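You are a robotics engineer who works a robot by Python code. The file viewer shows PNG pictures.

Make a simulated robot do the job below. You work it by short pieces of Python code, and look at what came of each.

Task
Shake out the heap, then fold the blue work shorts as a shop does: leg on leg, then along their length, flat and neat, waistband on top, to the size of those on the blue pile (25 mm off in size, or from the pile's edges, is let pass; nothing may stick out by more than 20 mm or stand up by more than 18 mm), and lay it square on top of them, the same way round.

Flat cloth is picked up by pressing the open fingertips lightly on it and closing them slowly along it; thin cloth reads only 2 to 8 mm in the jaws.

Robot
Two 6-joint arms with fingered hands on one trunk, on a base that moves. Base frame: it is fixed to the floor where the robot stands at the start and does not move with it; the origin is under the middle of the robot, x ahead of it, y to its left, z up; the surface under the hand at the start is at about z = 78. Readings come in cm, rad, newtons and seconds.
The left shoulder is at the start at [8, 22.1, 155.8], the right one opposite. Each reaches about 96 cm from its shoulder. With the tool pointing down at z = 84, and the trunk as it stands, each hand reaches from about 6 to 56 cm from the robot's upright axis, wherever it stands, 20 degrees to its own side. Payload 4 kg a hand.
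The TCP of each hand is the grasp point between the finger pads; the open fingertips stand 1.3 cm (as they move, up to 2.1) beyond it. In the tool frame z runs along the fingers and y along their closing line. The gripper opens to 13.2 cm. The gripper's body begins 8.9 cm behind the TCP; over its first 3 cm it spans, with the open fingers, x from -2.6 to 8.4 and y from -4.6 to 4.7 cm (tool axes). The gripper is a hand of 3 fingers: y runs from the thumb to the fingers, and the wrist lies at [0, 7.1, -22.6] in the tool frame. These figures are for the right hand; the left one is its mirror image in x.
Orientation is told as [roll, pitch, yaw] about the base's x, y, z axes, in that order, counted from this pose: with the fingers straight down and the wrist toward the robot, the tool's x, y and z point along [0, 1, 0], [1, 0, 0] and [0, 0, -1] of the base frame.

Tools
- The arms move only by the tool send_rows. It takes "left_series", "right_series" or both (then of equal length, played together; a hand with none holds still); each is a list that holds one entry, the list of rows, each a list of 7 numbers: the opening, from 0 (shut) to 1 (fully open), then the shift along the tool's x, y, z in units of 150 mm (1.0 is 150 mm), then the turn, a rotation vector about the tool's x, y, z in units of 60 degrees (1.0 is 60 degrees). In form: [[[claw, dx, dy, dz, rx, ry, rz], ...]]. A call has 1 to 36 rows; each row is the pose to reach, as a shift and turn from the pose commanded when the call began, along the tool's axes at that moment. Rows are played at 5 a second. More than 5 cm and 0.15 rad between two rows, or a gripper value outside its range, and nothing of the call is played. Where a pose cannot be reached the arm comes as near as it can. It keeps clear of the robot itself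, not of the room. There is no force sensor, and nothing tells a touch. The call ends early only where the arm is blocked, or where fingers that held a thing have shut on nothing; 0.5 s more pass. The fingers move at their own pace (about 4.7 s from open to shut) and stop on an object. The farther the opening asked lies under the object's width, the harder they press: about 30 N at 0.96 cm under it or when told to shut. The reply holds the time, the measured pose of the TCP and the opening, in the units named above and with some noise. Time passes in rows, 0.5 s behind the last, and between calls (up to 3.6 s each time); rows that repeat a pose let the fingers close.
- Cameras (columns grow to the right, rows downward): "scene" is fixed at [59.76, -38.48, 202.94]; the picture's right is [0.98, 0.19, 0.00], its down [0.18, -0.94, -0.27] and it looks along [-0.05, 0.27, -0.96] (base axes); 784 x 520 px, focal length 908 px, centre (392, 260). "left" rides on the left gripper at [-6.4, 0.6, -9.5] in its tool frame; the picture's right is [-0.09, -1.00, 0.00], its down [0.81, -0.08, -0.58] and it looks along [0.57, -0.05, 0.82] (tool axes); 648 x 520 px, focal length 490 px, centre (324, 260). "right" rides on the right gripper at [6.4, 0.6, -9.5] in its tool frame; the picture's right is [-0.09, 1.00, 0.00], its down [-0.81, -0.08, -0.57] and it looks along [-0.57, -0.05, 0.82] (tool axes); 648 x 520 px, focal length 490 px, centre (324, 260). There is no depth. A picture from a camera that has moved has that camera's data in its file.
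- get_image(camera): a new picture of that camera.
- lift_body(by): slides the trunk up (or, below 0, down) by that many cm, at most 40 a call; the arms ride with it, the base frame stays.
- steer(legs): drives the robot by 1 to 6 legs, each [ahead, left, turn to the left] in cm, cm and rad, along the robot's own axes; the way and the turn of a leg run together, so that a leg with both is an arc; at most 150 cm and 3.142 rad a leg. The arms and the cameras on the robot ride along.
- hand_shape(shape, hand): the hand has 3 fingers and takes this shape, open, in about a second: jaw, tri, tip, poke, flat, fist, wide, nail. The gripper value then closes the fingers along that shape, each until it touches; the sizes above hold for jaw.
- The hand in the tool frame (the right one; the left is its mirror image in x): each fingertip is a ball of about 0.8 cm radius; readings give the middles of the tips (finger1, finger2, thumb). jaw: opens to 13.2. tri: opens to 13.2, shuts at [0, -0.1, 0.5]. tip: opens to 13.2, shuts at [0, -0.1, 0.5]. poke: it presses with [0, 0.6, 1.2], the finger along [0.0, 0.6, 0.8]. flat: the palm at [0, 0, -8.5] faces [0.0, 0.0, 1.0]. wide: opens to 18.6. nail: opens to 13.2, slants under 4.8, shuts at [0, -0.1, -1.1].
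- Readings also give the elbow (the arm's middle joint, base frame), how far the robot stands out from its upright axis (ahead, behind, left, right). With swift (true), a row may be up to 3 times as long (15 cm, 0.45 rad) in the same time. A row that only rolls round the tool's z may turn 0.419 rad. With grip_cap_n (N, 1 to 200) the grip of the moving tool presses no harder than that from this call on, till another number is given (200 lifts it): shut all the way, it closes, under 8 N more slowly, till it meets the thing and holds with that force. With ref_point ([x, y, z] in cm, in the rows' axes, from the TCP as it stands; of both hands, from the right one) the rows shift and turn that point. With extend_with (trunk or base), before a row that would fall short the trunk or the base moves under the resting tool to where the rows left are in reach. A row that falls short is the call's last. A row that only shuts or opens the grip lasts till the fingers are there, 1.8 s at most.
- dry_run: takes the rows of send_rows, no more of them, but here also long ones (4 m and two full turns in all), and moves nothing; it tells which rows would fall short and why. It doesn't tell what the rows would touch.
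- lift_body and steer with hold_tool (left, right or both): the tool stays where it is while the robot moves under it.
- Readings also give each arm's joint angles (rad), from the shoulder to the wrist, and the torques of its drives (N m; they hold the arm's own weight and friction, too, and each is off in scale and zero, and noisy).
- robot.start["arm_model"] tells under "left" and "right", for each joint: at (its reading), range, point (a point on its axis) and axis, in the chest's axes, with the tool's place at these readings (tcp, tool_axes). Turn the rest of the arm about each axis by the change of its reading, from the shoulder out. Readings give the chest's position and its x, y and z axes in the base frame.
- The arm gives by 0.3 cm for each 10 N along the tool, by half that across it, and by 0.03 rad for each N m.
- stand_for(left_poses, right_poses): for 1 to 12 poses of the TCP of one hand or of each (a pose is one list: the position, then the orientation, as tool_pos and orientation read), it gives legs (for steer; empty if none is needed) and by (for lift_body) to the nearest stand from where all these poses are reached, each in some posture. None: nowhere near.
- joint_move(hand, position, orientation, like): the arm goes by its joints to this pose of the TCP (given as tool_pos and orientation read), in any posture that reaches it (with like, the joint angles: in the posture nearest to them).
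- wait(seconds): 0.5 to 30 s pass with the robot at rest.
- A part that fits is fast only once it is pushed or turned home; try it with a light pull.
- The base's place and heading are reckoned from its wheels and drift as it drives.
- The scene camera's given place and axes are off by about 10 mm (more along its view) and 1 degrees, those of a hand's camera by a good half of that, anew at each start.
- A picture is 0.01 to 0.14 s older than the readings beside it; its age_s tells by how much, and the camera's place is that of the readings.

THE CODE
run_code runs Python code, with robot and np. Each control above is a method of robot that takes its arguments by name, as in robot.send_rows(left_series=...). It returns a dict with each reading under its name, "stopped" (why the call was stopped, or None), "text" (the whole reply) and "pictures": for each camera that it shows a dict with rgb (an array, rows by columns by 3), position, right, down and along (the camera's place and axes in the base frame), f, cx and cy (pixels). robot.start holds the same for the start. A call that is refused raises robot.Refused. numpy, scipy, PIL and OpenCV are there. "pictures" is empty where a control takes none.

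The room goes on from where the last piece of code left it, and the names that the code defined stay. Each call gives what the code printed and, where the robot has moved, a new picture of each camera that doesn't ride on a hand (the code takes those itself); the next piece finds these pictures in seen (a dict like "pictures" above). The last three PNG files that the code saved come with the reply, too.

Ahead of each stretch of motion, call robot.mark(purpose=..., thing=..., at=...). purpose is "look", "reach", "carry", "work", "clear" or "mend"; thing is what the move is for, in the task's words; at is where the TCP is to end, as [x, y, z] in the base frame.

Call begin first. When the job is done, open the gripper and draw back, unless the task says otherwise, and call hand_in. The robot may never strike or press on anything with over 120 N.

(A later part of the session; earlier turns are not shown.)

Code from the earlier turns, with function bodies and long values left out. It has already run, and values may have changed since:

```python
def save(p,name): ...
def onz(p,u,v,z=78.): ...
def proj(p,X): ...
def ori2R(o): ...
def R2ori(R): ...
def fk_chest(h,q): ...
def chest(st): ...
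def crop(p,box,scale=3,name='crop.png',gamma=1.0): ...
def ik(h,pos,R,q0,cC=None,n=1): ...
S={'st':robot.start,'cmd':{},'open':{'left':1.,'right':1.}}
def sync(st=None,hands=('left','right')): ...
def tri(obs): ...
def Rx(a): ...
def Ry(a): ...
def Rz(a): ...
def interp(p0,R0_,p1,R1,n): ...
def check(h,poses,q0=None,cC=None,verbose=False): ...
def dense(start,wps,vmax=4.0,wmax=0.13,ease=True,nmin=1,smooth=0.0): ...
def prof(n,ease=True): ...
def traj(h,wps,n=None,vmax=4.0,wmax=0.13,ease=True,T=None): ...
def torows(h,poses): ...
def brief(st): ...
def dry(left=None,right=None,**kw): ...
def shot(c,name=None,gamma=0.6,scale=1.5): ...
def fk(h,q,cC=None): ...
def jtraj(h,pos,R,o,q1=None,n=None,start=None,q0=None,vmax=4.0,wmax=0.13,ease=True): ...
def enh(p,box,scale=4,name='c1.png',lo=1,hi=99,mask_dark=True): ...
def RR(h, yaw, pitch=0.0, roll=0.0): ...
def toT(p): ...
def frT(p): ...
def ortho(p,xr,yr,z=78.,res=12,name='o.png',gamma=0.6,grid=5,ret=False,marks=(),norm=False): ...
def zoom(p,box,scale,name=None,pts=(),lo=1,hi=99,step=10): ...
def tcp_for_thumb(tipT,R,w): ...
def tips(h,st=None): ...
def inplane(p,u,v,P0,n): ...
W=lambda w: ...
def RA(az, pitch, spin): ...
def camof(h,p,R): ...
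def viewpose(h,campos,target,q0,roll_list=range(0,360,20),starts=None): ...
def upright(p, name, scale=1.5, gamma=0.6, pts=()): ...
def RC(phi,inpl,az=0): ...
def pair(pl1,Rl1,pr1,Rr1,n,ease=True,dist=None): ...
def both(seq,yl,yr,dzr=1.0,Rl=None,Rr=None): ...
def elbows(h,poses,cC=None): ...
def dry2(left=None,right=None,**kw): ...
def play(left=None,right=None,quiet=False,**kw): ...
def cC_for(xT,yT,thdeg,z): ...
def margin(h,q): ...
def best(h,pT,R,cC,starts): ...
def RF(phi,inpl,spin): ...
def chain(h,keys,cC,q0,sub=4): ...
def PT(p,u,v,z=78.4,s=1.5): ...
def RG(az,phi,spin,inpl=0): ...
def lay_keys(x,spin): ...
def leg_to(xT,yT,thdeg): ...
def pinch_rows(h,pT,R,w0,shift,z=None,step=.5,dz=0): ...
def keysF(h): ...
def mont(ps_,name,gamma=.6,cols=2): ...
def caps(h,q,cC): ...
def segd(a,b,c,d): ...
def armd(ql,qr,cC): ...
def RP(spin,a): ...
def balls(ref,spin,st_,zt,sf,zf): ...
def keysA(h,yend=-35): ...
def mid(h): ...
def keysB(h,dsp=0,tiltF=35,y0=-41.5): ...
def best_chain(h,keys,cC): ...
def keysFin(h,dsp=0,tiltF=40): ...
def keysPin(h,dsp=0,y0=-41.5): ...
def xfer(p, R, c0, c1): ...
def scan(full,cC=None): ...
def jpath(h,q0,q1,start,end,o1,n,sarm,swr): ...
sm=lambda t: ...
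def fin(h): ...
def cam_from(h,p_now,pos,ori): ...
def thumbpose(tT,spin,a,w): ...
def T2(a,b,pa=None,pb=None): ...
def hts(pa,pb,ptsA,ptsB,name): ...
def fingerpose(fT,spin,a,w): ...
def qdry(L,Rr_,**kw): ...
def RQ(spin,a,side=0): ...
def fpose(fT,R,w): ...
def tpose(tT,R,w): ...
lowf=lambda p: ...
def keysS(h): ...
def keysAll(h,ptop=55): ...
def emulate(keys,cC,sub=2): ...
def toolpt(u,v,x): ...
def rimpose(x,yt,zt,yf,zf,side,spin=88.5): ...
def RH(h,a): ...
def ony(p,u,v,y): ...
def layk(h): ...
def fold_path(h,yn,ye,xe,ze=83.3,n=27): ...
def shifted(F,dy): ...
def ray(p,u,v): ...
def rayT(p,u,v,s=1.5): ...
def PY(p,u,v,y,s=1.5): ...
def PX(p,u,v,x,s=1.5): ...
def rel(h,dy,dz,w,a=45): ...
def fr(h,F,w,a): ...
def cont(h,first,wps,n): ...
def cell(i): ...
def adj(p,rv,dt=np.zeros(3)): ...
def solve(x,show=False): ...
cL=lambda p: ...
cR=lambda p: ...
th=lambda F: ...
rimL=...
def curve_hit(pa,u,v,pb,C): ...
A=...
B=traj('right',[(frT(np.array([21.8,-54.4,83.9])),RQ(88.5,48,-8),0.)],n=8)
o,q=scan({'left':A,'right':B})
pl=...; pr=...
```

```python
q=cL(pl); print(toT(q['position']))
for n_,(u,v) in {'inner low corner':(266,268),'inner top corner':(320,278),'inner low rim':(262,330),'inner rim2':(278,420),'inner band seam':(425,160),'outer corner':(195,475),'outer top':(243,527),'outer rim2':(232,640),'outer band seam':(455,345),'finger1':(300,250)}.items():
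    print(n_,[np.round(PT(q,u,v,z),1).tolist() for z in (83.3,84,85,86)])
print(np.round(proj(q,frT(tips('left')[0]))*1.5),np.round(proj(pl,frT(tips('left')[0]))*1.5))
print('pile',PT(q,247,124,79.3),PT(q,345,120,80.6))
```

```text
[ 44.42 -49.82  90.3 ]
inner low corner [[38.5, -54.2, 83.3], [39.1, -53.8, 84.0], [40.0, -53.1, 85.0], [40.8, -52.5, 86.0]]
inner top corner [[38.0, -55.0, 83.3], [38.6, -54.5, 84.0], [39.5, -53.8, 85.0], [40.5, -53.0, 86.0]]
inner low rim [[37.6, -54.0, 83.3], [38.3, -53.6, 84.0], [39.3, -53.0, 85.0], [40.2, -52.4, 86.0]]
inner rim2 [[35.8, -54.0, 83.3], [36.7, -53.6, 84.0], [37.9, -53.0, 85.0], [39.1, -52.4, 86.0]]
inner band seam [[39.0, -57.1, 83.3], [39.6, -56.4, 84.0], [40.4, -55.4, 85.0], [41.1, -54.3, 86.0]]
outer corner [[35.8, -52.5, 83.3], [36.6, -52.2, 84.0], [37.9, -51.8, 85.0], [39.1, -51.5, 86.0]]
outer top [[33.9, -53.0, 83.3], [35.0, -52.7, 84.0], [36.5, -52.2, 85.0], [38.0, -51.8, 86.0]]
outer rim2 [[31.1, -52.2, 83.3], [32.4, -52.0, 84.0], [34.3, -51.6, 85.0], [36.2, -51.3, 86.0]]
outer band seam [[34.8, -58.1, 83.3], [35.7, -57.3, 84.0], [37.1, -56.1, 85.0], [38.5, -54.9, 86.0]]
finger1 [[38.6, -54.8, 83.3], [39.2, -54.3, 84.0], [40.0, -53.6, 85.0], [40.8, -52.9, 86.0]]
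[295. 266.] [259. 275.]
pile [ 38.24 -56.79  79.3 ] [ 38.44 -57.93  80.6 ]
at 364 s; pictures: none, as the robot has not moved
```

```python
A=[fpose(np.array([x,y,z]),RH('left',a),w) for x,y,z,a,w in [(36.55,-55.2,82.5,54,5.0),(36.6,-55.35,82.5,58,4.45),(36.65,-55.5,82.5,60,3.9),(36.7,-55.6,82.5,60,3.35),(36.7,-55.65,82.5,59,2.8),(36.7,-55.65,82.5,56,2.25),(36.7,-55.65,82.5,52,1.7),(36.7,-55.65,82.5,48,1.15),(36.7,-55.65,82.5,45,.6),(36.7,-55.65,82.55,44,.1)]]
A+=[(A[-1][0],A[-1][1],0.)]
print(th(A)); B=[S['cmd']['right']+(0.,)]*len(A)
o,q=scan({'left':A,'right':B}); print(np.round(o,2).T)
if dry2(A,None):
    st=play(A,None); pl=shot('left','b_l'); pr=shot('right','b_r'); print(tips('left'),tips('right'))
```

```text
[[36.5, -59.1, 88.0], [36.5, -58.5, 87.8], [36.6, -58.2, 87.4], [36.6, -58.1, 86.9], [36.7, -57.9, 86.4], [36.7, -57.8, 85.8], [36.7, -57.7, 85.2], [36.7, -57.5, 84.7], [36.7, -57.2, 84.2], [36.7, -56.9, 83.9], [36.7, -56.9, 83.8]]
[[ 4.31  4.2   4.15  4.15  4.16  4.22  4.34  4.46  4.57  4.61  4.61]
 [ 0.    0.    0.    0.    0.    0.    0.    0.    0.    0.    0.  ]
 [ 0.05  0.07  0.03  0.    0.02  0.05  0.07  0.07  0.05  0.02  0.  ]
 [83.9  83.9  83.9  83.9  83.9  83.9  83.9  83.85 83.63 83.5  83.5 ]]
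t 367.8 stopped None base [-2.2, -24.16, -0.874] chest z 150.09
  left [41.02, -52.86, 83.57] [0.138, 0.773, 1.618] w 0.0 q [ 0.28 -0.15  0.    1.29  1.72 -1.04  1.22]
  right [25.99, -52.43, 83.95] [-0.141, 0.836, 1.625] w 0.0 q [-1.24  0.16  0.    0.9  -1.45 -1.72 -0.95]
[[ 37.89 -55.92  82.47]
 [ 35.55 -55.75  82.85]
 [ 36.72 -56.91  83.86]] [[ 20.67 -54.5   83.  ]
 [ 23.09 -54.31  83.16]
 [ 21.88 -55.23  84.36]]
at 368 s; pictures: scene, b_l.png, b_r.png
```

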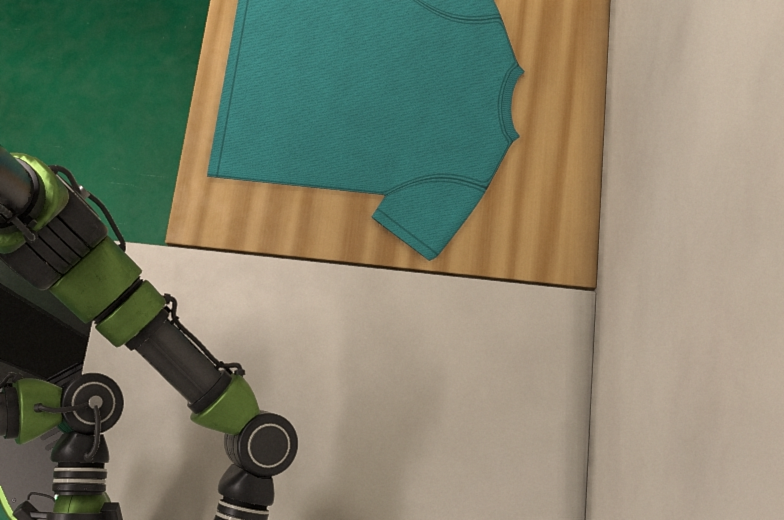

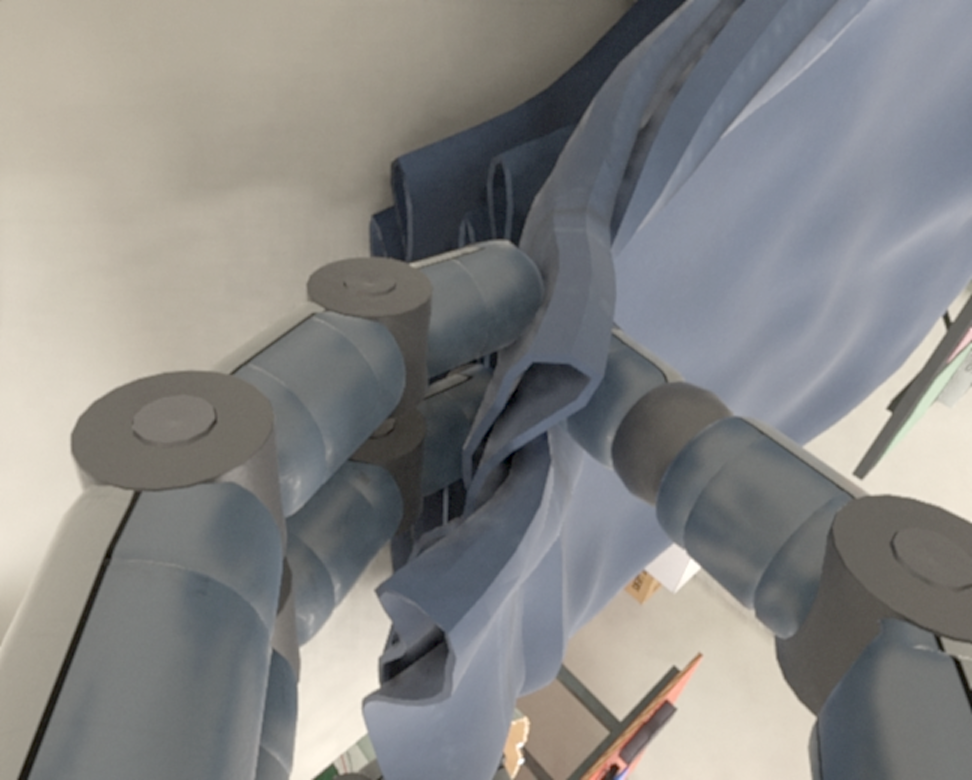

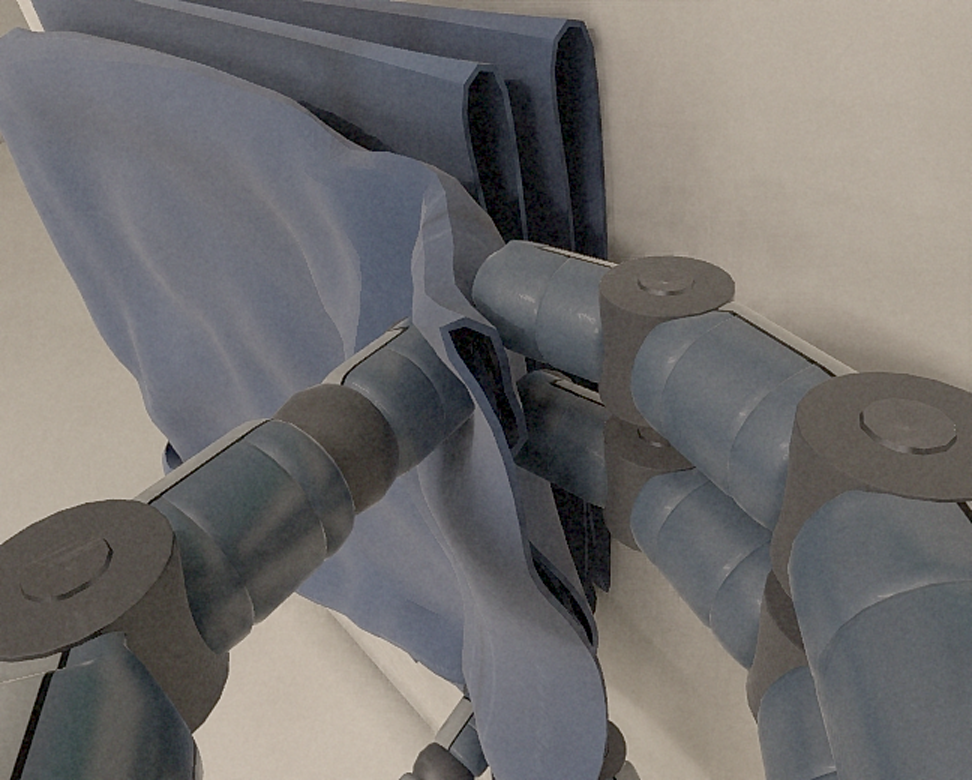

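```python
A=[fpose(np.array([x,y,z]),RH('left',a),w) for x,y,z,a,w in [(36.7,-55.65,82.5,46,.6),(36.7,-55.65,82.5,49,1.15),(36.7,-55.65,82.45,52,1.7),(36.7,-55.65,82.4,55,2.25),(36.7,-55.65,82.35,58,2.8),(36.55,-55.7,82.3,59,3.35),(36.1,-55.8,82.2,60,3.9),(35.5,-55.9,82.2,60,4.2),(35.0,-56.0,82.25,60,4.1),(34.9,-56.0,82.35,60,3.6),(34.9,-56.0,82.45,59,3.05),(34.9,-56.0,82.5,57,2.5),(34.9,-56.0,82.5,54,1.95),(34.95,-56.0,82.5,50,1.4),(35.0,-56.0,82.5,47,.9)]]
A+=[(A[-1][0],A[-1][1],0.)]*2
print(th(A)); B=[S['cmd']['right']+(0.,)]*len(A)
o,q=scan({'left':A,'right':B}); print(np.round(o,2).T)
if dry2(A,None):
    st=play(A,None); pl=shot('left','b_l'); pr=shot('right','b_r'); print(tips('left'),tips('right'))
```

```text
[[36.7, -57.2, 84.2], [36.7, -57.5, 84.7], [36.7, -57.7, 85.2], [36.7, -57.9, 85.7], [36.7, -58.0, 86.2], [36.5, -58.2, 86.7], [36.0, -58.5, 87.1], [35.4, -58.8, 87.3], [34.9, -58.8, 87.3], [34.8, -58.6, 87.0], [34.8, -58.4, 86.6], [34.9, -58.2, 86.1], [34.9, -58.1, 85.5], [34.9, -57.9, 84.9], [35.0, -57.7, 84.5], [35.0, -57.4, 84.1], [35.0, -57.4, 84.1]]
[[ 4.52  4.42  4.33  4.23  4.16  4.06  3.83  3.48  3.19  3.15  3.18  3.22  3.3   3.46  3.6   3.6   3.6 ]
 [ 0.    0.    0.    0.    0.    0.    0.    0.    0.    0.    0.    0.    0.    0.    0.    0.    0.  ]
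 [ 0.03  0.05  0.05  0.05  0.05  0.02  0.02  0.    0.    0.    0.02  0.03  0.05  0.07  0.05  0.    0.  ]
 [83.64 83.86 83.9  83.9  83.9  83.9  83.9  83.9  83.9  83.9  83.9  83.9  83.9  83.9  83.75 83.75 83.75]]
t 371.8 stopped None base [-2.2, -24.16, -0.874] chest z 150.09
  left [39.32, -53.59, 83.83] [0.136, 0.826, 1.616] w 1.02 q [ 0.24 -0.17  0.    1.28  1.82 -1.03  1.14]
  right [25.99, -52.43, 83.95] [-0.141, 0.836, 1.625] w 0.0 q [-1.24  0.16  0.    0.9  -1.45 -1.72 -0.95]
[[ 36.15 -56.33  82.9 ]
 [ 33.79 -55.92  83.07]
 [ 34.93 -57.02  84.29]] [[ 20.67 -54.5   83.  ]
 [ 23.09 -54.31  83.16]
 [ 21.88 -55.23  84.36]]
at 372 s; pictures: scene, b_l.png, b_r.png
```

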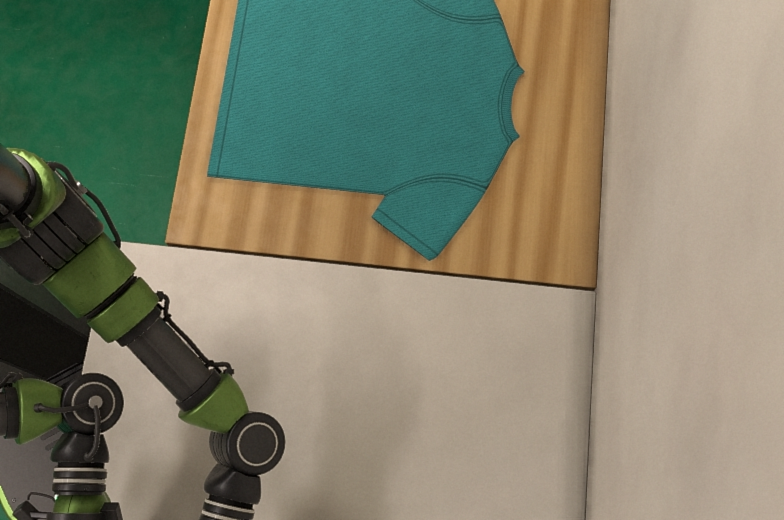

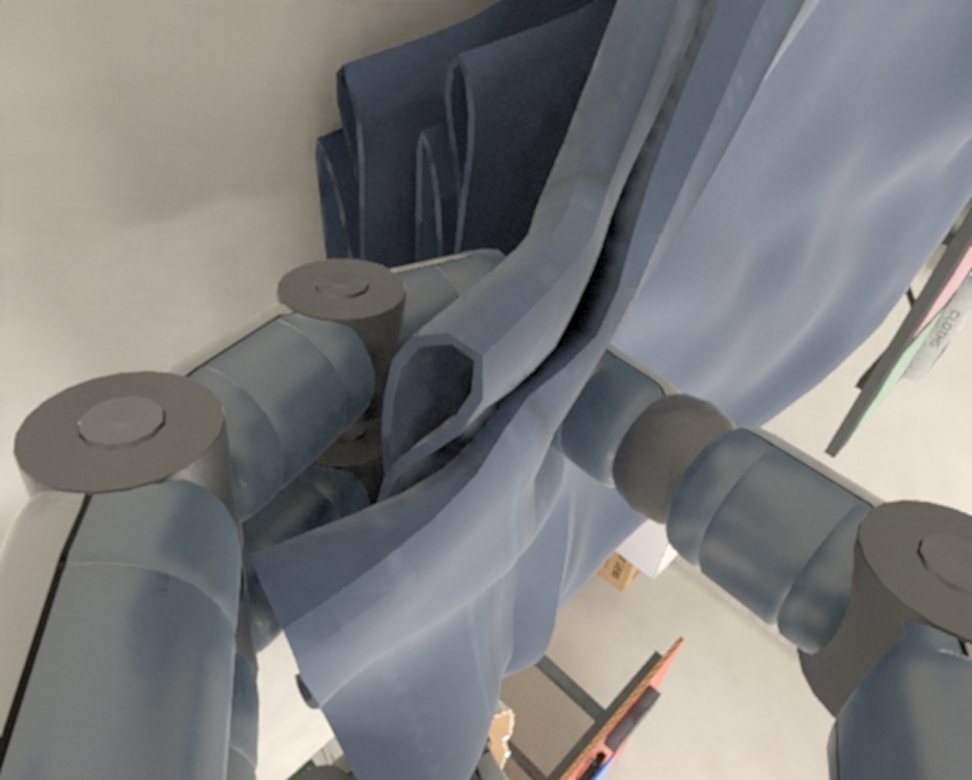

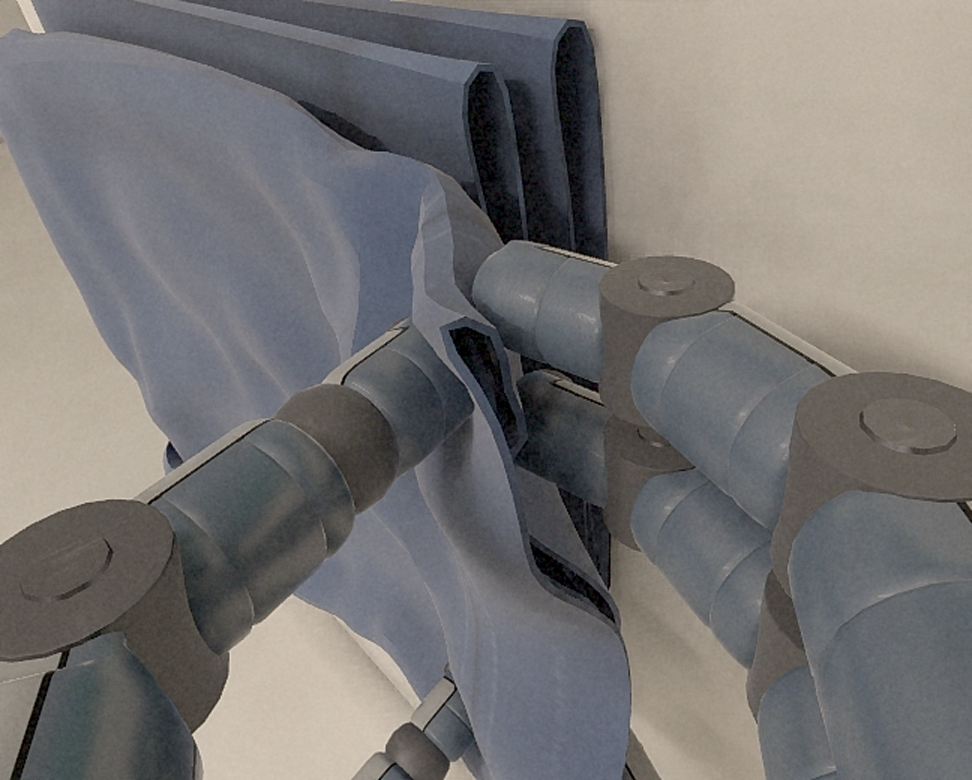

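```python
B=[fpose(np.array([x,y,z]),RH('right',a),w) for x,y,z,a,w in [(21.8,-53.9,83.0,48,0.),(21.8,-53.4,82.9,49,.55),(21.8,-53.2,82.7,50,1.1),(21.8,-53.2,82.3,51,1.65),(21.8,-53.2,81.7,52,2.2),(21.8,-53.2,81.0,52,2.75),(21.8,-53.3,80.3,52,3.3),(21.8,-53.5,79.8,52,3.85),(21.8,-54.1,79.6,52,4.4),(21.8,-55.0,79.6,52,4.9),(21.8,-55.8,79.7,52,5.3),(21.8,-56.1,79.9,52,5.5)]]
print(th(B)); A=[S['cmd']['left']+(0.,)]*len(B)
o,q=scan({'left':A,'right':B}); print(np.round(o,2).T)
if dry2(None,B):
    st=play(None,B); pl=shot('left','b_l'); pr=shot('right','b_r'); print(tips('left'),tips('right'))
```

```text
[[21.8, -55.0, 84.3], [21.8, -54.8, 84.7], [21.7, -54.9, 84.9], [21.7, -55.2, 85.0], [21.7, -55.5, 84.8], [21.7, -55.9, 84.6], [21.7, -56.3, 84.3], [21.7, -56.9, 84.2], [21.7, -57.8, 84.5], [21.7, -59.0, 84.8], [21.7, -60.0, 85.3], [21.7, -60.5, 85.6]]
[[ 3.49  3.42  3.53  3.84  4.29  4.65  5.06  5.39  5.64  5.91  6.16  6.19]
 [ 0.    0.    0.    0.    0.    0.    0.    0.    0.    0.    0.    0.  ]
 [ 0.    0.02  0.02  0.02  0.02  0.    0.    0.    0.    0.    0.    0.  ]
 [83.75 83.75 83.75 83.75 83.5  83.02 82.54 82.25 82.27 82.47 82.72 83.  ]]
t 374.7 stopped None base [-2.2, -24.16, -0.874] chest z 150.09
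  left [39.32, -53.56, 83.84] [0.134, 0.827, 1.616] w 1.01 q [ 0.24 -0.17  0.    1.28  1.82 -1.03  1.14]
  right [26.09, -55.92, 83.07] [-0.14, 0.904, 1.62] w 5.44 q [-1.16  0.21  0.    0.75 -1.53 -1.7  -0.87]
[[ 36.16 -56.3   82.91]
 [ 33.8  -55.89  83.08]
 [ 35.01 -56.98  84.38]] [[ 20.61 -56.13  79.92]
 [ 22.97 -55.83  80.07]
 [ 21.69 -60.33  85.69]]
at 375 s; pictures: scene, b_l.png, b_r.png
```

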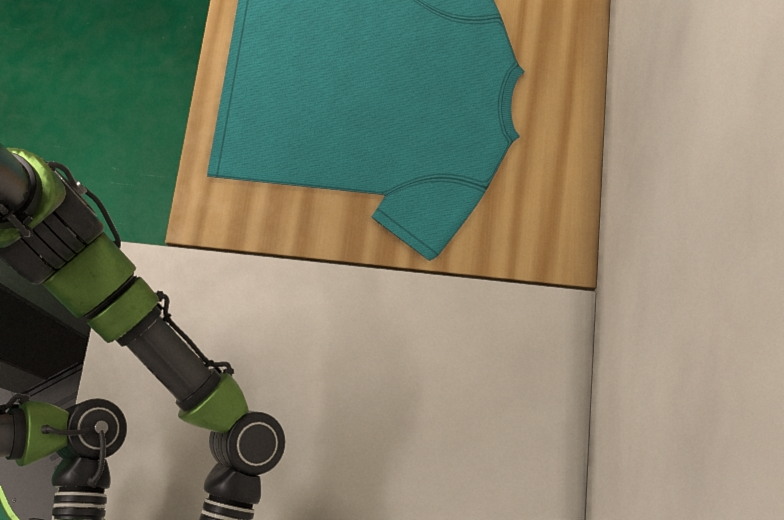

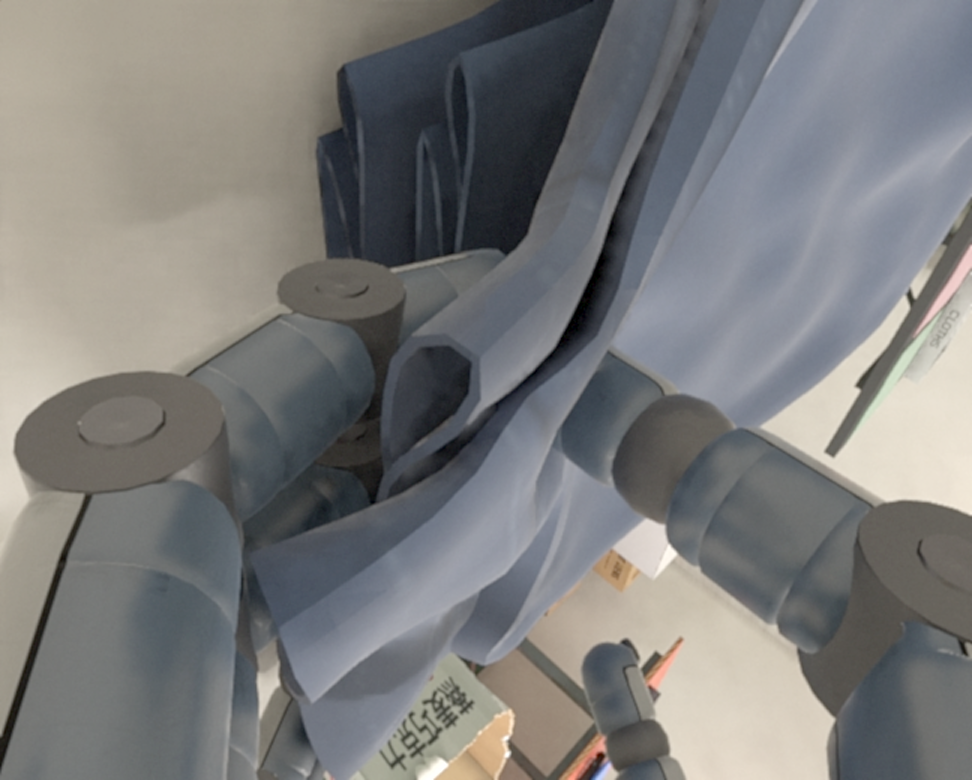

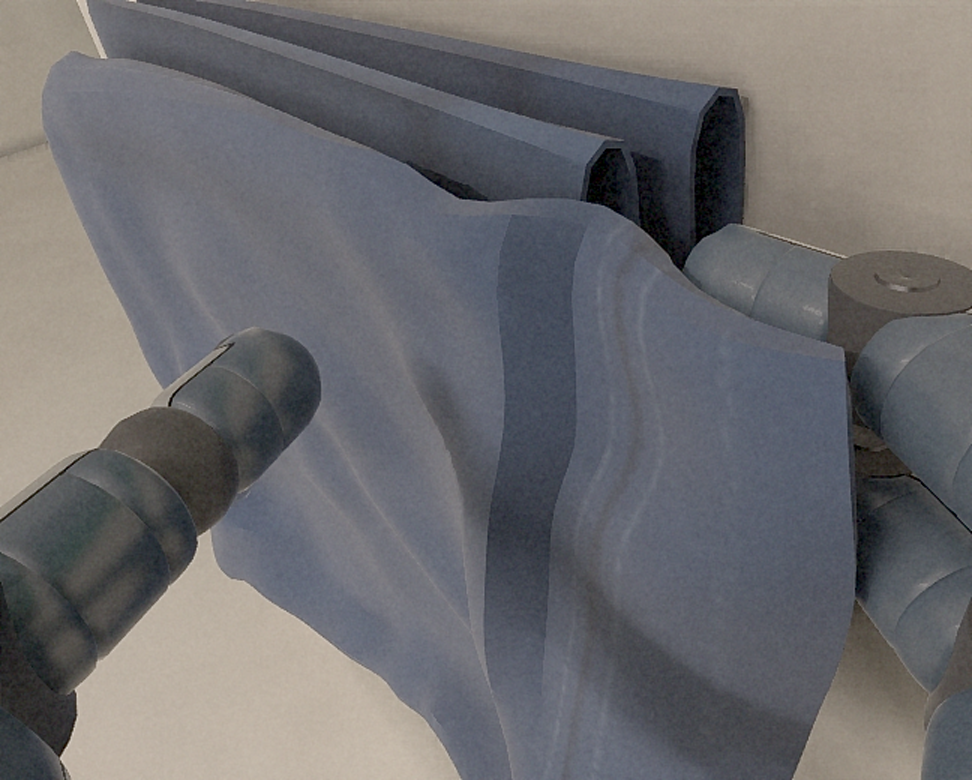

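```python
q=cR(pr)
for n_,(u,v) in {'rim':(845,352),'edge':(700,295),'seam':(640,235),'ridge':(500,300)}.items(): print(n_,[np.round(PT(q,u,v,z),1).tolist() for z in (81,82,83)])
B=[fpose(np.array([x,y,z]),RH('right',a),w) for x,y,z,a,w in [(22.1,-56.2,80.4,54,5.4),(22.2,-56.3,81.2,57,5.0),(22.2,-56.3,82.0,59,4.5),(22.2,-56.2,82.6,60,3.95),(22.2,-56.1,82.9,60,3.4),(22.2,-56.0,83.0,59,2.85),(22.2,-56.0,83.0,57,2.3),(22.2,-56.0,83.0,54,1.75),(22.2,-56.0,83.0,51,1.2),(22.2,-56.0,83.0,48,.8)]]
B+=[(B[-1][0],B[-1][1],0.)]*2
print(th(B)); A=[S['cmd']['left']+(0.,)]*len(B)
o,q=scan({'left':A,'right':B}); print(np.round(o,2).T)
if dry2(None,B):
    st=play(None,B); pl=shot('left','b_l'); pr=shot('right','b_r'); print(tips('left'),tips('right'))
```

```text
rim [[20.1, -53.8, 81.0], [19.3, -53.4, 82.0], [18.5, -52.9, 83.0]]
edge [[20.3, -55.9, 81.0], [19.4, -55.2, 82.0], [18.6, -54.4, 83.0]]
seam [[19.8, -57.0, 81.0], [19.0, -56.1, 82.0], [18.2, -55.2, 83.0]]
ridge [[22.5, -60.5, 81.0], [21.4, -59.1, 82.0], [20.2, -57.7, 83.0]]
[[22.0, -60.3, 86.2], [22.1, -59.9, 86.9], [22.1, -59.4, 87.4], [22.1, -59.0, 87.5], [22.1, -58.6, 87.4], [22.1, -58.3, 86.9], [22.1, -58.1, 86.4], [22.1, -58.0, 85.8], [22.1, -57.8, 85.3], [22.1, -57.6, 84.9], [22.2, -57.3, 84.6], [22.2, -57.3, 84.6]]
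[[ 5.94  5.87  5.77  5.63  5.51  5.33  5.09  4.75  4.48  4.29  4.29  4.29]
 [ 0.    0.    0.    0.    0.    0.    0.    0.    0.    0.    0.    0.  ]
 [ 0.03  0.05  0.03  0.02  0.    0.02  0.03  0.05  0.05  0.05  0.    0.  ]
 [83.52 83.75 83.75 83.75 83.75 83.75 83.75 83.75 83.75 83.75 83.75 83.75]]
t 377.9 stopped None base [-2.2, -24.16, -0.874] chest z 150.09
  left [39.32, -53.57, 83.84] [0.134, 0.826, 1.616] w 1.01 q [ 0.24 -0.17  0.    1.28  1.82 -1.03  1.14]
  right [26.48, -54.44, 84.25] [-0.138, 0.838, 1.622] w 0.74 q [-1.18  0.16  0.    0.92 -1.48 -1.68 -0.97]
[[ 36.16 -56.31  82.91]
 [ 33.8  -55.9   83.08]
 [ 35.01 -56.99  84.38]] [[ 21.02 -56.01  83.26]
 [ 23.47 -55.88  83.47]
 [ 22.14 -56.94  84.56]]
at 378 s; pictures: scene, b_l.png, b_r.png
```

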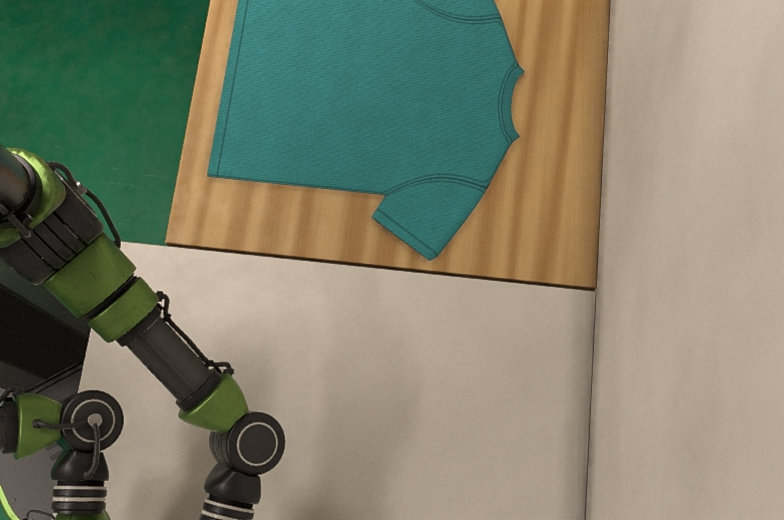

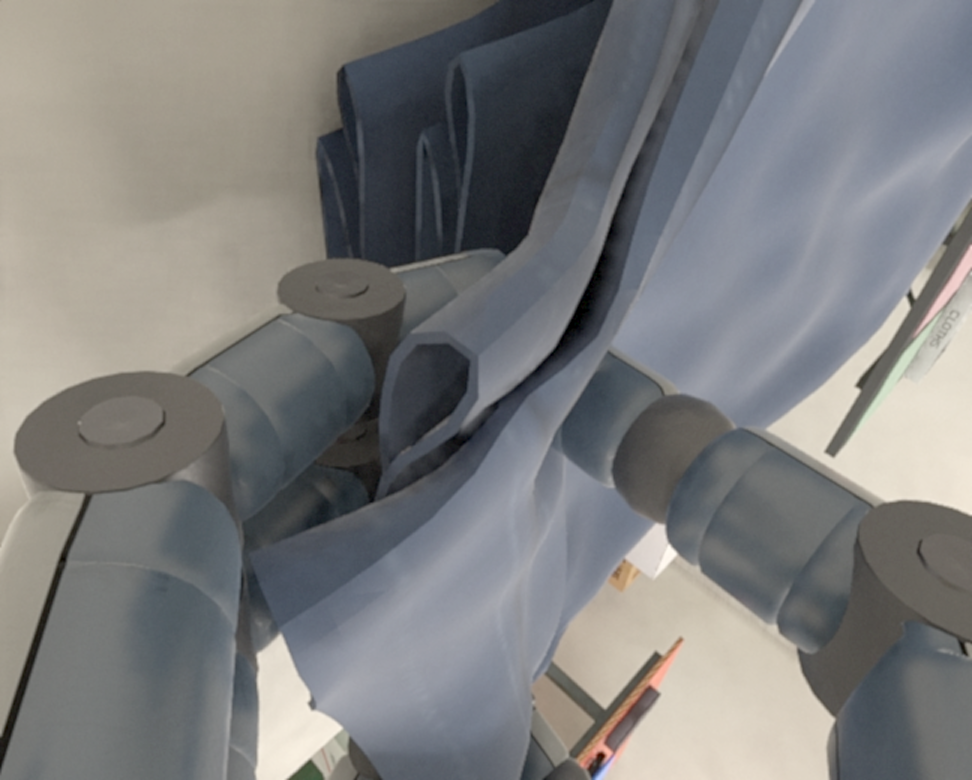

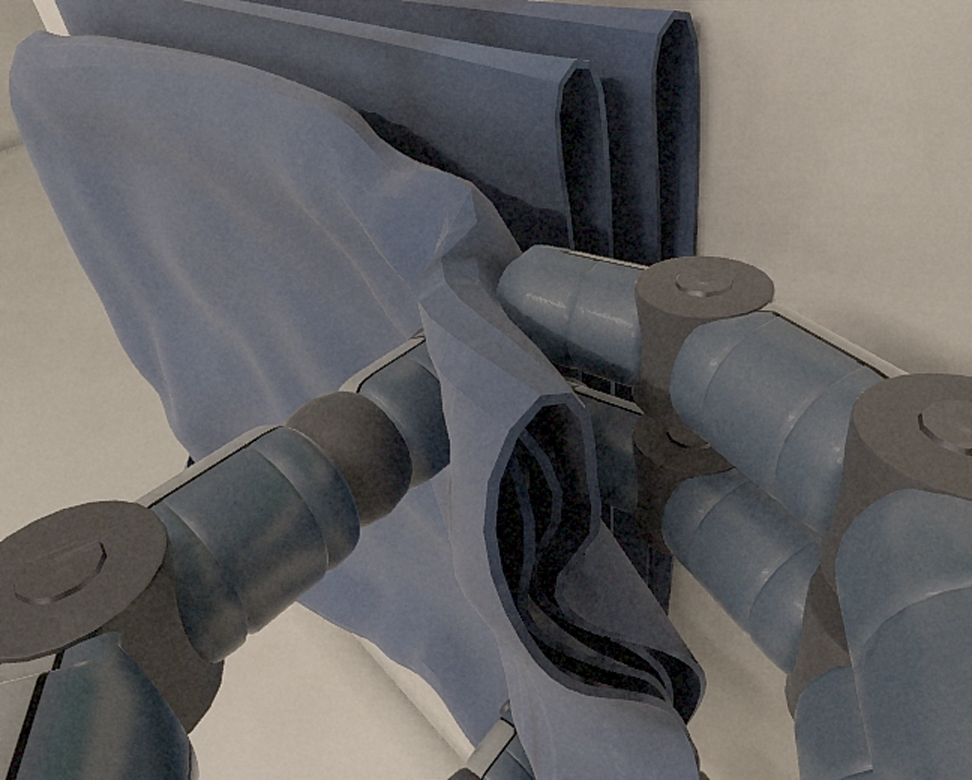

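```python
print(toT(S['cmd']['left'][0]),toT(S['cmd']['right'][0]))
def liftk(tw):
    Lk=[(frT([35.3,-57.3,88]),RH('left',43),0.),(frT([35.8,-62.3,99]),RQ(88.5+tw*.3,32,8),0.),(frT([36.4,-68,111]),RQ(88.5+tw*.7,26,8),0.),(frT([36.8,-67,124]),RQ(88.5+tw,22,8),0.),(frT([36.8,-64.55,127.4]),RQ(88.5+tw,22,8),0.)]
    Rk=[(frT([22.3,-57.0,88.8]),RH('right',43),0.),(frT([22.7,-61.9,100.2]),RH('right',32),0.),(frT([23.1,-67.5,112.3]),RH('right',26),0.),(frT([23.5,-66.5,125.3]),RH('right',22),0.),(frT([23.5,-64.05,128.7]),RH('right',22),0.)]
    T_=[2.5,6,6.5,6.5,3]
    return traj('left',Lk,n=26,T=T_),traj('right',Rk,n=26,T=T_)
for tw in (0,15,25):
    A,B=liftk(tw); o,q=scan({'left':A,'right':B}); print(tw,o[:,0].min(),o[:,1].max(),o[:,2].max(),np.round(q['left'],2),np.round(q['right'],2))
print([j['range'] for j in robot.start['arm_model']['left']['joints']] if 'joints' in robot.start['arm_model']['left'] else robot.start['arm_model']['left'])
```

```text
[ 35.06 -56.49  83.75] [ 22.12 -56.43  84.22]
0 3.6073932177755106 3.718791323087422e-08 0.035049644814640166 [-0.02  0.42  0.    2.21  0.64 -1.66  2.95] [-0.8   0.45  0.    2.22 -1.12 -1.89 -2.51]
15 3.6073932177755106 2.2354874530555975 0.035049644814640166 [-0.09  0.36  0.    2.29  0.39 -1.58  3.  ] [-0.8   0.45  0.    2.22 -1.12 -1.89 -2.51]
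25 2.1901973513087505 4.538815759906276 0.03886722532118893 [-0.15  0.33  0.    2.32  0.23 -1.55  3.  ] [-0.8   0.45  0.    2.22 -1.12 -1.89 -2.51]
{'at': [0.00017, 0.67789, 0.0, 0.64717, -0.00052, -2.02022, 0.00035], 'range': [[-1.8675, 1.8675], [-1.15192, 2.16421], [0.0, 0.0], [0.03491, 2.56563], [-2.86234, 2.86234], [-2.00713, 2.00713], [-3.00197, 3.00197]], 'point': [[7.41, 22.09, 10.4], [7.44, 22.09, 0.04], [14.53, 22.09, -8.7], [34.01, 22.09, -26.69], [43.72, 22.09, -33.0], [66.3, 22.09, -38.58], [61.84, 22.09, -43.97]], 'axis': [[-0.0036, 0.0, 1.0], [0.0001, -1.0, 0.0], [0.0, 0.0, 0.0], [0.0001, -1.0, 0.0], [-0.9708, -0.0001, 0.2398], [0.0, -1.0, -0.0004], [0.6378, -0.0003, 0.7702]], 'slides': [False, False, False, False, False, False, False], 'tcp': [59.38, 22.1, -61.19], 'tool_axes': [[-0.0002, 1.0, 0.0006], [1.0, 0.0002, 0.0065], [0.0065, 0.0006, -1.0]]}
at 378 s; pictures: none, as the robot has not moved
```

```python
cC=chest(S['st']); q0=np.array([-0.02,0.42,0,2.21,0.64,-1.66,2.9])
for (y,z) in [(-64.5,127.4),(-71.5,122.3),(-76.5,118),(-86,107)]:
    for tw in (0,10,18):
        row=[]
        for a in (0,10,20,30,40):
            q,e=ik('left',frT([36.6,y,z]),RQ(88.5+tw,a,8),q0.copy(),cC); row.append('%d:%.2f/%.2f%s'%(a,q[6],q[5],'' if e<.05 else ' X'))
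        print(y,z,tw,row)
```

```text
-64.5 127.4 0 ['0:3.00/-1.99 X', '10:3.00/-1.85', '20:2.96/-1.69', '30:2.90/-1.51', '40:2.80/-1.31']
-64.5 127.4 10 ['0:3.00/-1.97 X', '10:3.00/-1.82 X', '20:3.00/-1.64 X', '30:3.00/-1.45 X', '40:2.93/-1.23']
-64.5 127.4 18 ['0:3.00/-1.96 X', '10:3.00/-1.80 X', '20:3.00/-1.61 X', '30:3.00/-1.39 X', '40:3.00/-1.17 X']
-71.5 122.3 0 ['0:2.94/-1.76', '10:2.92/-1.63', '20:2.88/-1.47', '30:2.81/-1.30', '40:2.69/-1.11']
-71.5 122.3 10 ['0:3.00/-1.73 X', '10:3.00/-1.59 X', '20:3.00/-1.43 X', '30:2.96/-1.23', '40:2.87/-1.01']
-71.5 122.3 18 ['0:3.00/-1.72 X', '10:3.00/-1.56 X', '20:3.00/-1.38 X', '30:3.00/-1.18 X', '40:3.00/-0.96 X']
-76.5 118 0 ['0:2.90/-1.58', '10:2.87/-1.45', '20:2.82/-1.31', '30:2.73/-1.14', '40:2.59/-0.96']
-76.5 118 10 ['0:3.00/-1.55 X', '10:3.00/-1.42 X', '20:2.99/-1.25', '30:2.92/-1.06', '40:2.81/-0.85']
-76.5 118 18 ['0:3.00/-1.53 X', '10:3.00/-1.38 X', '20:3.00/-1.21 X', '30:3.00/-1.01 X', '40:3.00/-0.79 X']
-86 107 0 ['0:2.77/-1.10', '10:2.72/-1.02', '20:2.62/-0.91', '30:2.47/-0.77', '40:2.21/-0.64']
-86 107 10 ['0:2.98/-1.08', '10:2.95/-0.98', '20:2.88/-0.83', '30:2.76/-0.66', '40:2.52/-0.48']
-86 107 18 ['0:3.00/-1.05 X', '10:3.00/-0.95 X', '20:3.00/-0.80 X', '30:3.00/-0.61 X', '40:2.92/-0.39']
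at 378 s; pictures: none, as the robot has not moved
```

```python
tw=10
Lk=[(frT([35.3,-57.2,88]),RH('left',45),0.),(frT([35.8,-61.8,99]),RQ(88.5+tw*.3,42,8),0.),(frT([36.4,-66.8,111]),RQ(88.5+tw*.7,40,8),0.),(frT([36.8,-66.2,124]),RQ(88.5+tw,40,8),0.),(frT([36.8,-63.95,127.3]),RQ(88.5+tw,40,8),0.)]
Rk=[(frT([22.3,-57.0,88.8]),RH('right',45),0.),(frT([22.7,-61.4,100.2]),RH('right',42),0.),(frT([23.1,-66.3,112.3]),RH('right',40),0.),(frT([23.5,-65.7,125.3]),RH('right',40),0.),(frT([23.5,-63.45,128.6]),RH('right',40),0.)]
T_=[2.5,6,6.5,6.5,3]
A,B=traj('left',Lk,n=26,T=T_),traj('right',Rk,n=26,T=T_)
o,q=scan({'left':A,'right':B}); print(np.round(o[:,0],1),o[:,1].max(),np.round(q['left'],2),np.round(q['right'],2))
if dry2(A,B):
    robot.mark(purpose='mend',thing='blue work shorts (hang by the waistband to shorten the length fold)',at=np.round(A[-1][0],1).tolist())
    st=play(A,B); pl=shot('left','b_l'); pr=shot('right','b_r')
```

```text
[4.1 3.8 3.6 3.5 3.6 3.7 3.8 4.  4.2 4.4 4.6 4.8 5.  5.1 5.  4.9 4.8 4.7 4.6 4.5 4.4 4.3 4.2 4.2 4.2 4.2] 2.0928459763110317e-08 [-0.01  0.16  0.    2.38  0.59 -1.24  2.92] [-0.94  0.32  0.    2.2  -1.39 -1.65 -2.41]
t 384.4 stopped None base [-2.2, -24.16, -0.874] chest z 150.09
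  left [41.62, -60.72, 127.4] [0.136, 0.698, 1.794] w 0.99 q [-0.    0.15  0.    2.41  0.6  -1.25  2.93]
  right [28.41, -61.32, 128.66] [-0.14, 0.703, 1.621] w 0.72 q [-0.96  0.31  0.    2.21 -1.41 -1.66 -2.41]
at 385 s; pictures: scene, b_l.png, b_r.png
```

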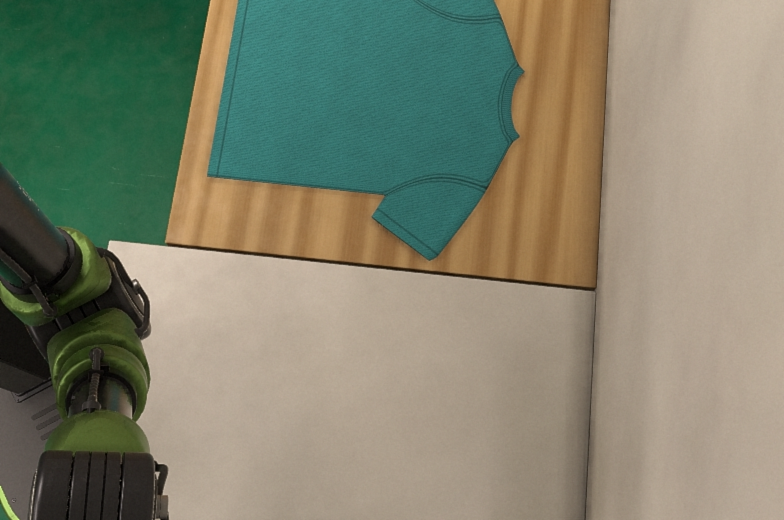

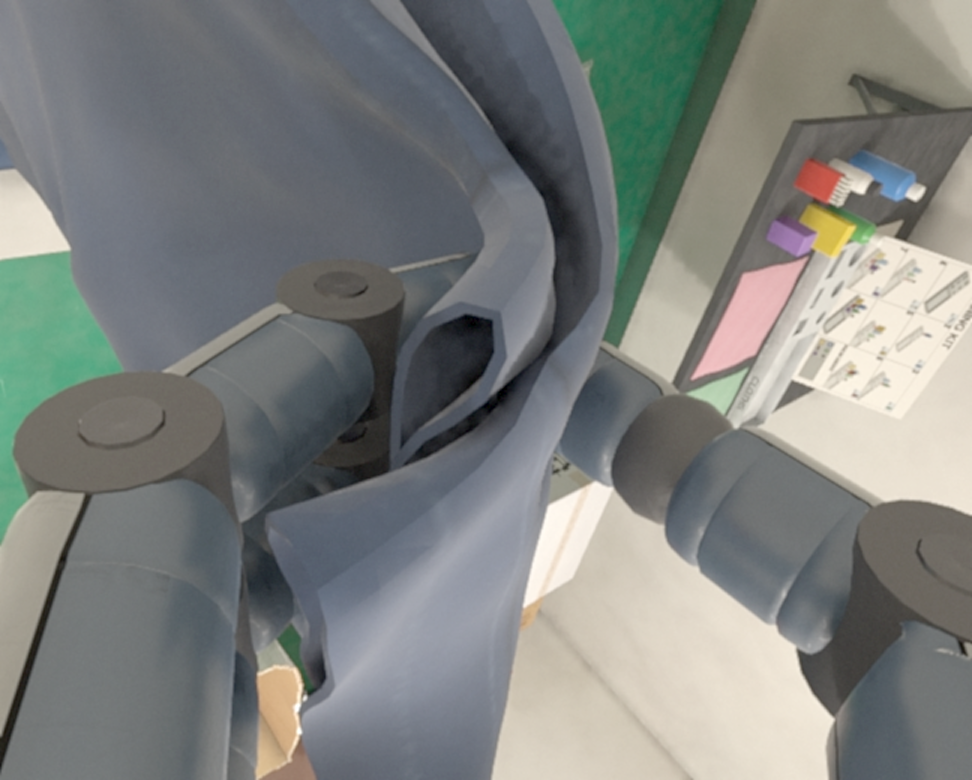

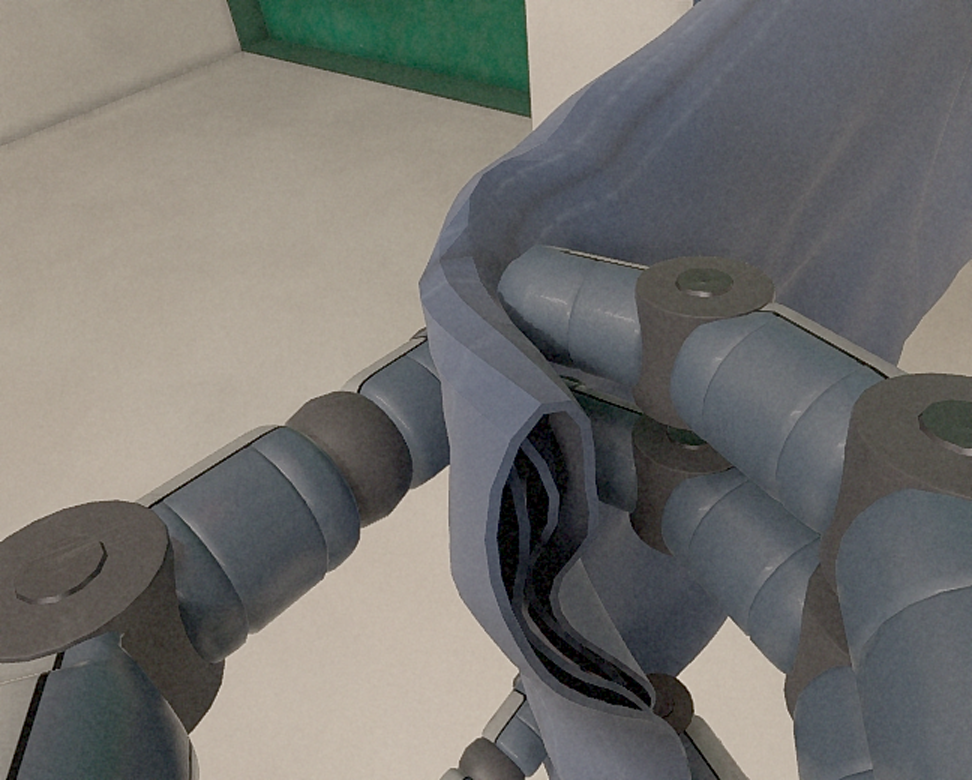

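```python
q=cR(pr); print(toT(q['position']))
for u,v in [(970,262),(935,310),(902,355),(725,620),(680,675)]:
    print((u,v),[np.round(PX(q,u,v,x),1).tolist() for x in (41,44,47,49)])
for u,v in [(700,0),(620,68),(530,132)]:
    print('near',(u,v),[np.round(PX(q,u,v,x),1).tolist() for x in (20,21,22)])
print('pile nose?',PT(q,693,3,80.7))
q=cL(pl); print(toT(q['position']))
for u,v in [(0,100),(15,168),(72,255),(125,370)]:
    print('L near',(u,v),[np.round(PX(q,u,v,x),1).tolist() for x in (20.5,22,24)])
for u,v in [(415,0),(553,0),(372,0)]:
    print('L far',(u,v),[np.round(PX(q,u,v,x),1).tolist() for x in (39.5,40.5,41.5)])
print(PT(q,10,166,80.7))
```

```text
[ 16.22 -57.48 134.87]
(970, 262) [[41.0, -61.5, 91.5], [44.0, -62.0, 86.3], [47.0, -62.5, 81.0], [49.0, -62.8, 77.5]]
(935, 310) [[41.0, -61.7, 97.1], [44.0, -62.2, 92.5], [47.0, -62.7, 87.9], [49.0, -63.1, 84.8]]
(902, 355) [[41.0, -61.9, 101.6], [44.0, -62.4, 97.6], [47.0, -63.0, 93.5], [49.0, -63.3, 90.9]]
(725, 620) [[41.0, -62.1, 119.8], [44.0, -62.7, 118.0], [47.0, -63.2, 116.2], [49.0, -63.6, 115.0]]
(680, 675) [[41.0, -62.4, 122.6], [44.0, -63.0, 121.2], [47.0, -63.6, 119.7], [49.0, -64.0, 118.7]]
near (700, 0) [[20.0, -64.0, 121.9], [21.0, -65.7, 118.5], [22.0, -67.4, 115.0]]
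near (620, 68) [[20.0, -63.5, 125.3], [21.0, -65.0, 122.8], [22.0, -66.6, 120.2]]
near (530, 132) [[20.0, -63.3, 127.7], [21.0, -64.8, 125.8], [22.0, -66.3, 123.9]]
pile nose? [ 32.22 -85.16  80.7 ]
[ 43.35 -56.49 133.41]
L near (0, 100) [[20.5, -66.8, 71.4], [22.0, -66.1, 75.5], [24.0, -65.2, 80.9]]
L near (15, 168) [[20.5, -65.0, 82.8], [22.0, -64.4, 86.1], [24.0, -63.7, 90.5]]
L near (72, 255) [[20.5, -65.0, 94.1], [22.0, -64.4, 96.7], [24.0, -63.7, 100.1]]
L near (125, 370) [[20.5, -64.1, 104.8], [22.0, -63.6, 106.6], [24.0, -63.0, 109.1]]
L far (415, 0) [[39.5, -68.5, 117.0], [40.5, -65.4, 121.3], [41.5, -62.2, 125.5]]
L far (553, 0) [[39.5, -74.3, 116.0], [40.5, -69.7, 120.5], [41.5, -65.0, 125.0]]
L far (372, 0) [[39.5, -67.1, 117.3], [40.5, -64.3, 121.5], [41.5, -61.6, 125.7]]
[ 19.71 -65.09  80.7 ]
at 385 s; pictures: none, as the robot has not moved
```

```python
def cCz(dz): 
    return cC_for(-4.1,-23.9,-54.5,150.09+dz)
print(chest(S['st'])[0],cCz(0)[0])
q0=np.array([-0.02,0.42,0,2.21,0.64,-1.66,2.9]); qr0=np.array([-0.8,0.45,0.,2.22,-1.12,-1.89,-2.51])
for (y,z) in [(-64.5,127.3),(-66,123.5),(-71.5,122.3),(-76.5,118)]:
    for sd in (0,4,8):
        row=[]
        for a in (-15,-5,5,15):
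            q,e=ik('left',frT([36.8,y,z]),RQ(88.5,a,sd),q0.copy(),cC); row.append('%d:%.2f/%.2f%s'%(a,q[6],q[5],'' if e<.05 else ' X'))
        print(y,z,sd,row)
    row=[]
    for a in (-5,5,15,25):
        q,e=ik('right',frT([23.5,y+.5,z+1.3]),RQ(88.5,a,-8),qr0.copy(),cC); row.append('%d:%.2f/%.2f%s'%(a,q[6],q[5],'' if e<.05 else ' X'))
    print('   right',row)
r_=robot.dry_run(left_series=[torows('left',traj('left',[(S['cmd']['left'][0],RQ(88.5,0,4),0.)],n=8))],right_series=[torows('right',traj('right',[(S['cmd']['right'][0],RQ(88.5,10,-8),0.)],n=8))]); print(r_['text'][:900])
```

```text
[ -1.74 -24.4  150.09] [ -1.87 -24.57 150.09]
-64.5 127.3 0 ['-15:2.88/-2.01 X', '-5:2.90/-2.01 X', '5:2.92/-1.92', '15:2.91/-1.77']
-64.5 127.3 4 ['-15:2.94/-2.01 X', '-5:2.95/-2.01 X', '5:2.96/-1.92', '15:2.95/-1.77']
-64.5 127.3 8 ['-15:3.00/-2.01 X', '-5:3.00/-2.01 X', '5:3.00/-1.92', '15:2.98/-1.77']
   right ['-5:-2.42/-2.01 X', '5:-2.49/-2.01 X', '15:-2.52/-1.99', '25:-2.50/-1.84']
-66 123.5 0 ['-15:2.87/-2.01 X', '-5:2.88/-1.94', '5:2.88/-1.81', '15:2.87/-1.65']
-66 123.5 4 ['-15:2.92/-2.01 X', '-5:2.92/-1.94', '5:2.92/-1.81', '15:2.90/-1.66']
-66 123.5 8 ['-15:2.96/-2.01 X', '-5:2.96/-1.94', '5:2.95/-1.82', '15:2.92/-1.67']
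   right ['-5:-2.37/-2.01 X', '5:-2.43/-2.01 X', '15:-2.43/-1.91', '25:-2.40/-1.78']
-71.5 122.3 0 ['-15:2.87/-1.91', '-5:2.88/-1.81', '5:2.87/-1.69', '15:2.86/-1.54']
-71.5 122.3 4 ['-15:2.91/-1.91', '-5:2.91/-1.81', '5:2.90/-1.69', '15:2.88/-1.55']
-71.5 122.3 8 ['-15:2.95/-1.91', '-5:2.94/-1.82', '5:2.93/-1.70', '15:2.90/-1.55']
   right ['-5:-2.40/-2.01 X', '5:-2.43/-1.95', '15:-2.43/-1.82', '25:-2.40/-1.68']
-76.5 118 0 ['-15:2.86/-1.71', '-5:2.86/-1.62', '5:2.85/-1.50', '15:2.83/-1.36']
-76.5 118 4 ['-15:2.89/-1.71', '-5:2.88/-1.63', '5:2.87/-1.51', '15:2.84/-1.37']
-76.5 118 8 ['-15:2.92/-1.71', '-5:2.91/-1.63', '5:2.88/-1.52', '15:2.84/-1.38']
   right ['-5:-2.38/-1.91', '5:-2.39/-1.80', '15:-2.37/-1.67', '25:-2.33/-1.54']
right hand would fall short: row 8 (row 8: joint 5 at its end (1 is at the shoulder); short by 0.2 cm and 0.07 rad; the last pose is in reach with the trunk moved by 5.0 cm; with extend_with the robot looks for a place from which the rows are in reach)
left fingertips at the last pose, as now bent (base frame): [[42.7, -59.9, 127.0], [40.3, -59.9, 127.1], [41.6, -61.3, 127.4]]
right fingertips at the last pose, as now bent (base frame): [[27.2, -60.5, 128.1], [29.5, -60.4, 128.3], [28.4, -62.0, 128.6]]
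at 387 s; pictures: scene
```

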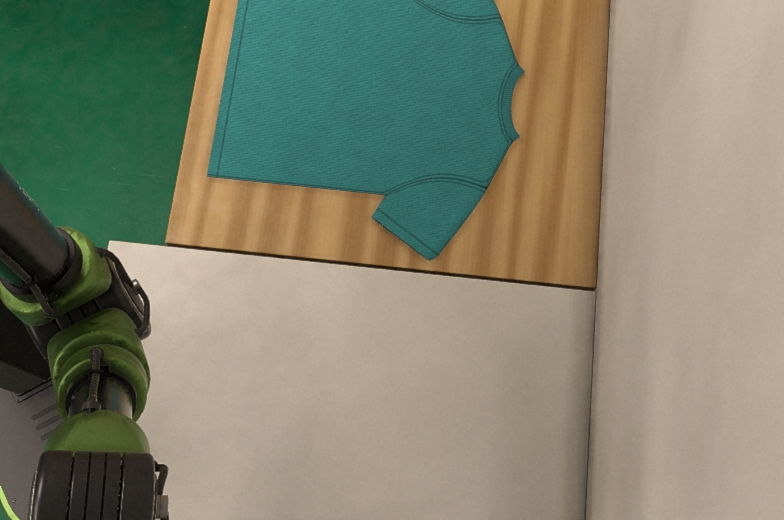

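```python
A=traj('left',[(frT([36.9,-65.0,126.9]),RQ(90,2,3),0.)],n=9); B=traj('right',[(frT([23.5,-64.2,128.2]),RQ(88.5,18,-8),0.)],n=9)
o,q=scan({'left':A,'right':B}); print(np.round(o[:,0],1),o[:,1].max(),np.round(q['left'],2),np.round(q['right'],2))
if dry2(A,B):
    st=play(A,B); pl=shot('left','b_l'); pr=shot('right','b_r')
```

```text
[4.3 4.4 4.5 4.7 4.9 5.1 5.3 5.5 5.6] 1.6735711988289524e-08 [-0.16  0.59  0.    2.04  0.36 -1.94  2.96] [-0.76  0.47  0.    2.21 -1.06 -1.94 -2.51]
t 389.4 stopped None base [-2.2, -24.16, -0.874] chest z 150.09
  left [41.67, -61.81, 126.96] [0.051, 0.04, 1.648] w 1.01 q [-0.16  0.58  0.    2.07  0.36 -1.96  2.97]
  right [28.37, -62.04, 128.32] [-0.138, 0.316, 1.623] w 0.74 q [-0.78  0.46  0.    2.23 -1.09 -1.95 -2.52]
at 390 s; pictures: scene, b_l.png, b_r.png
```

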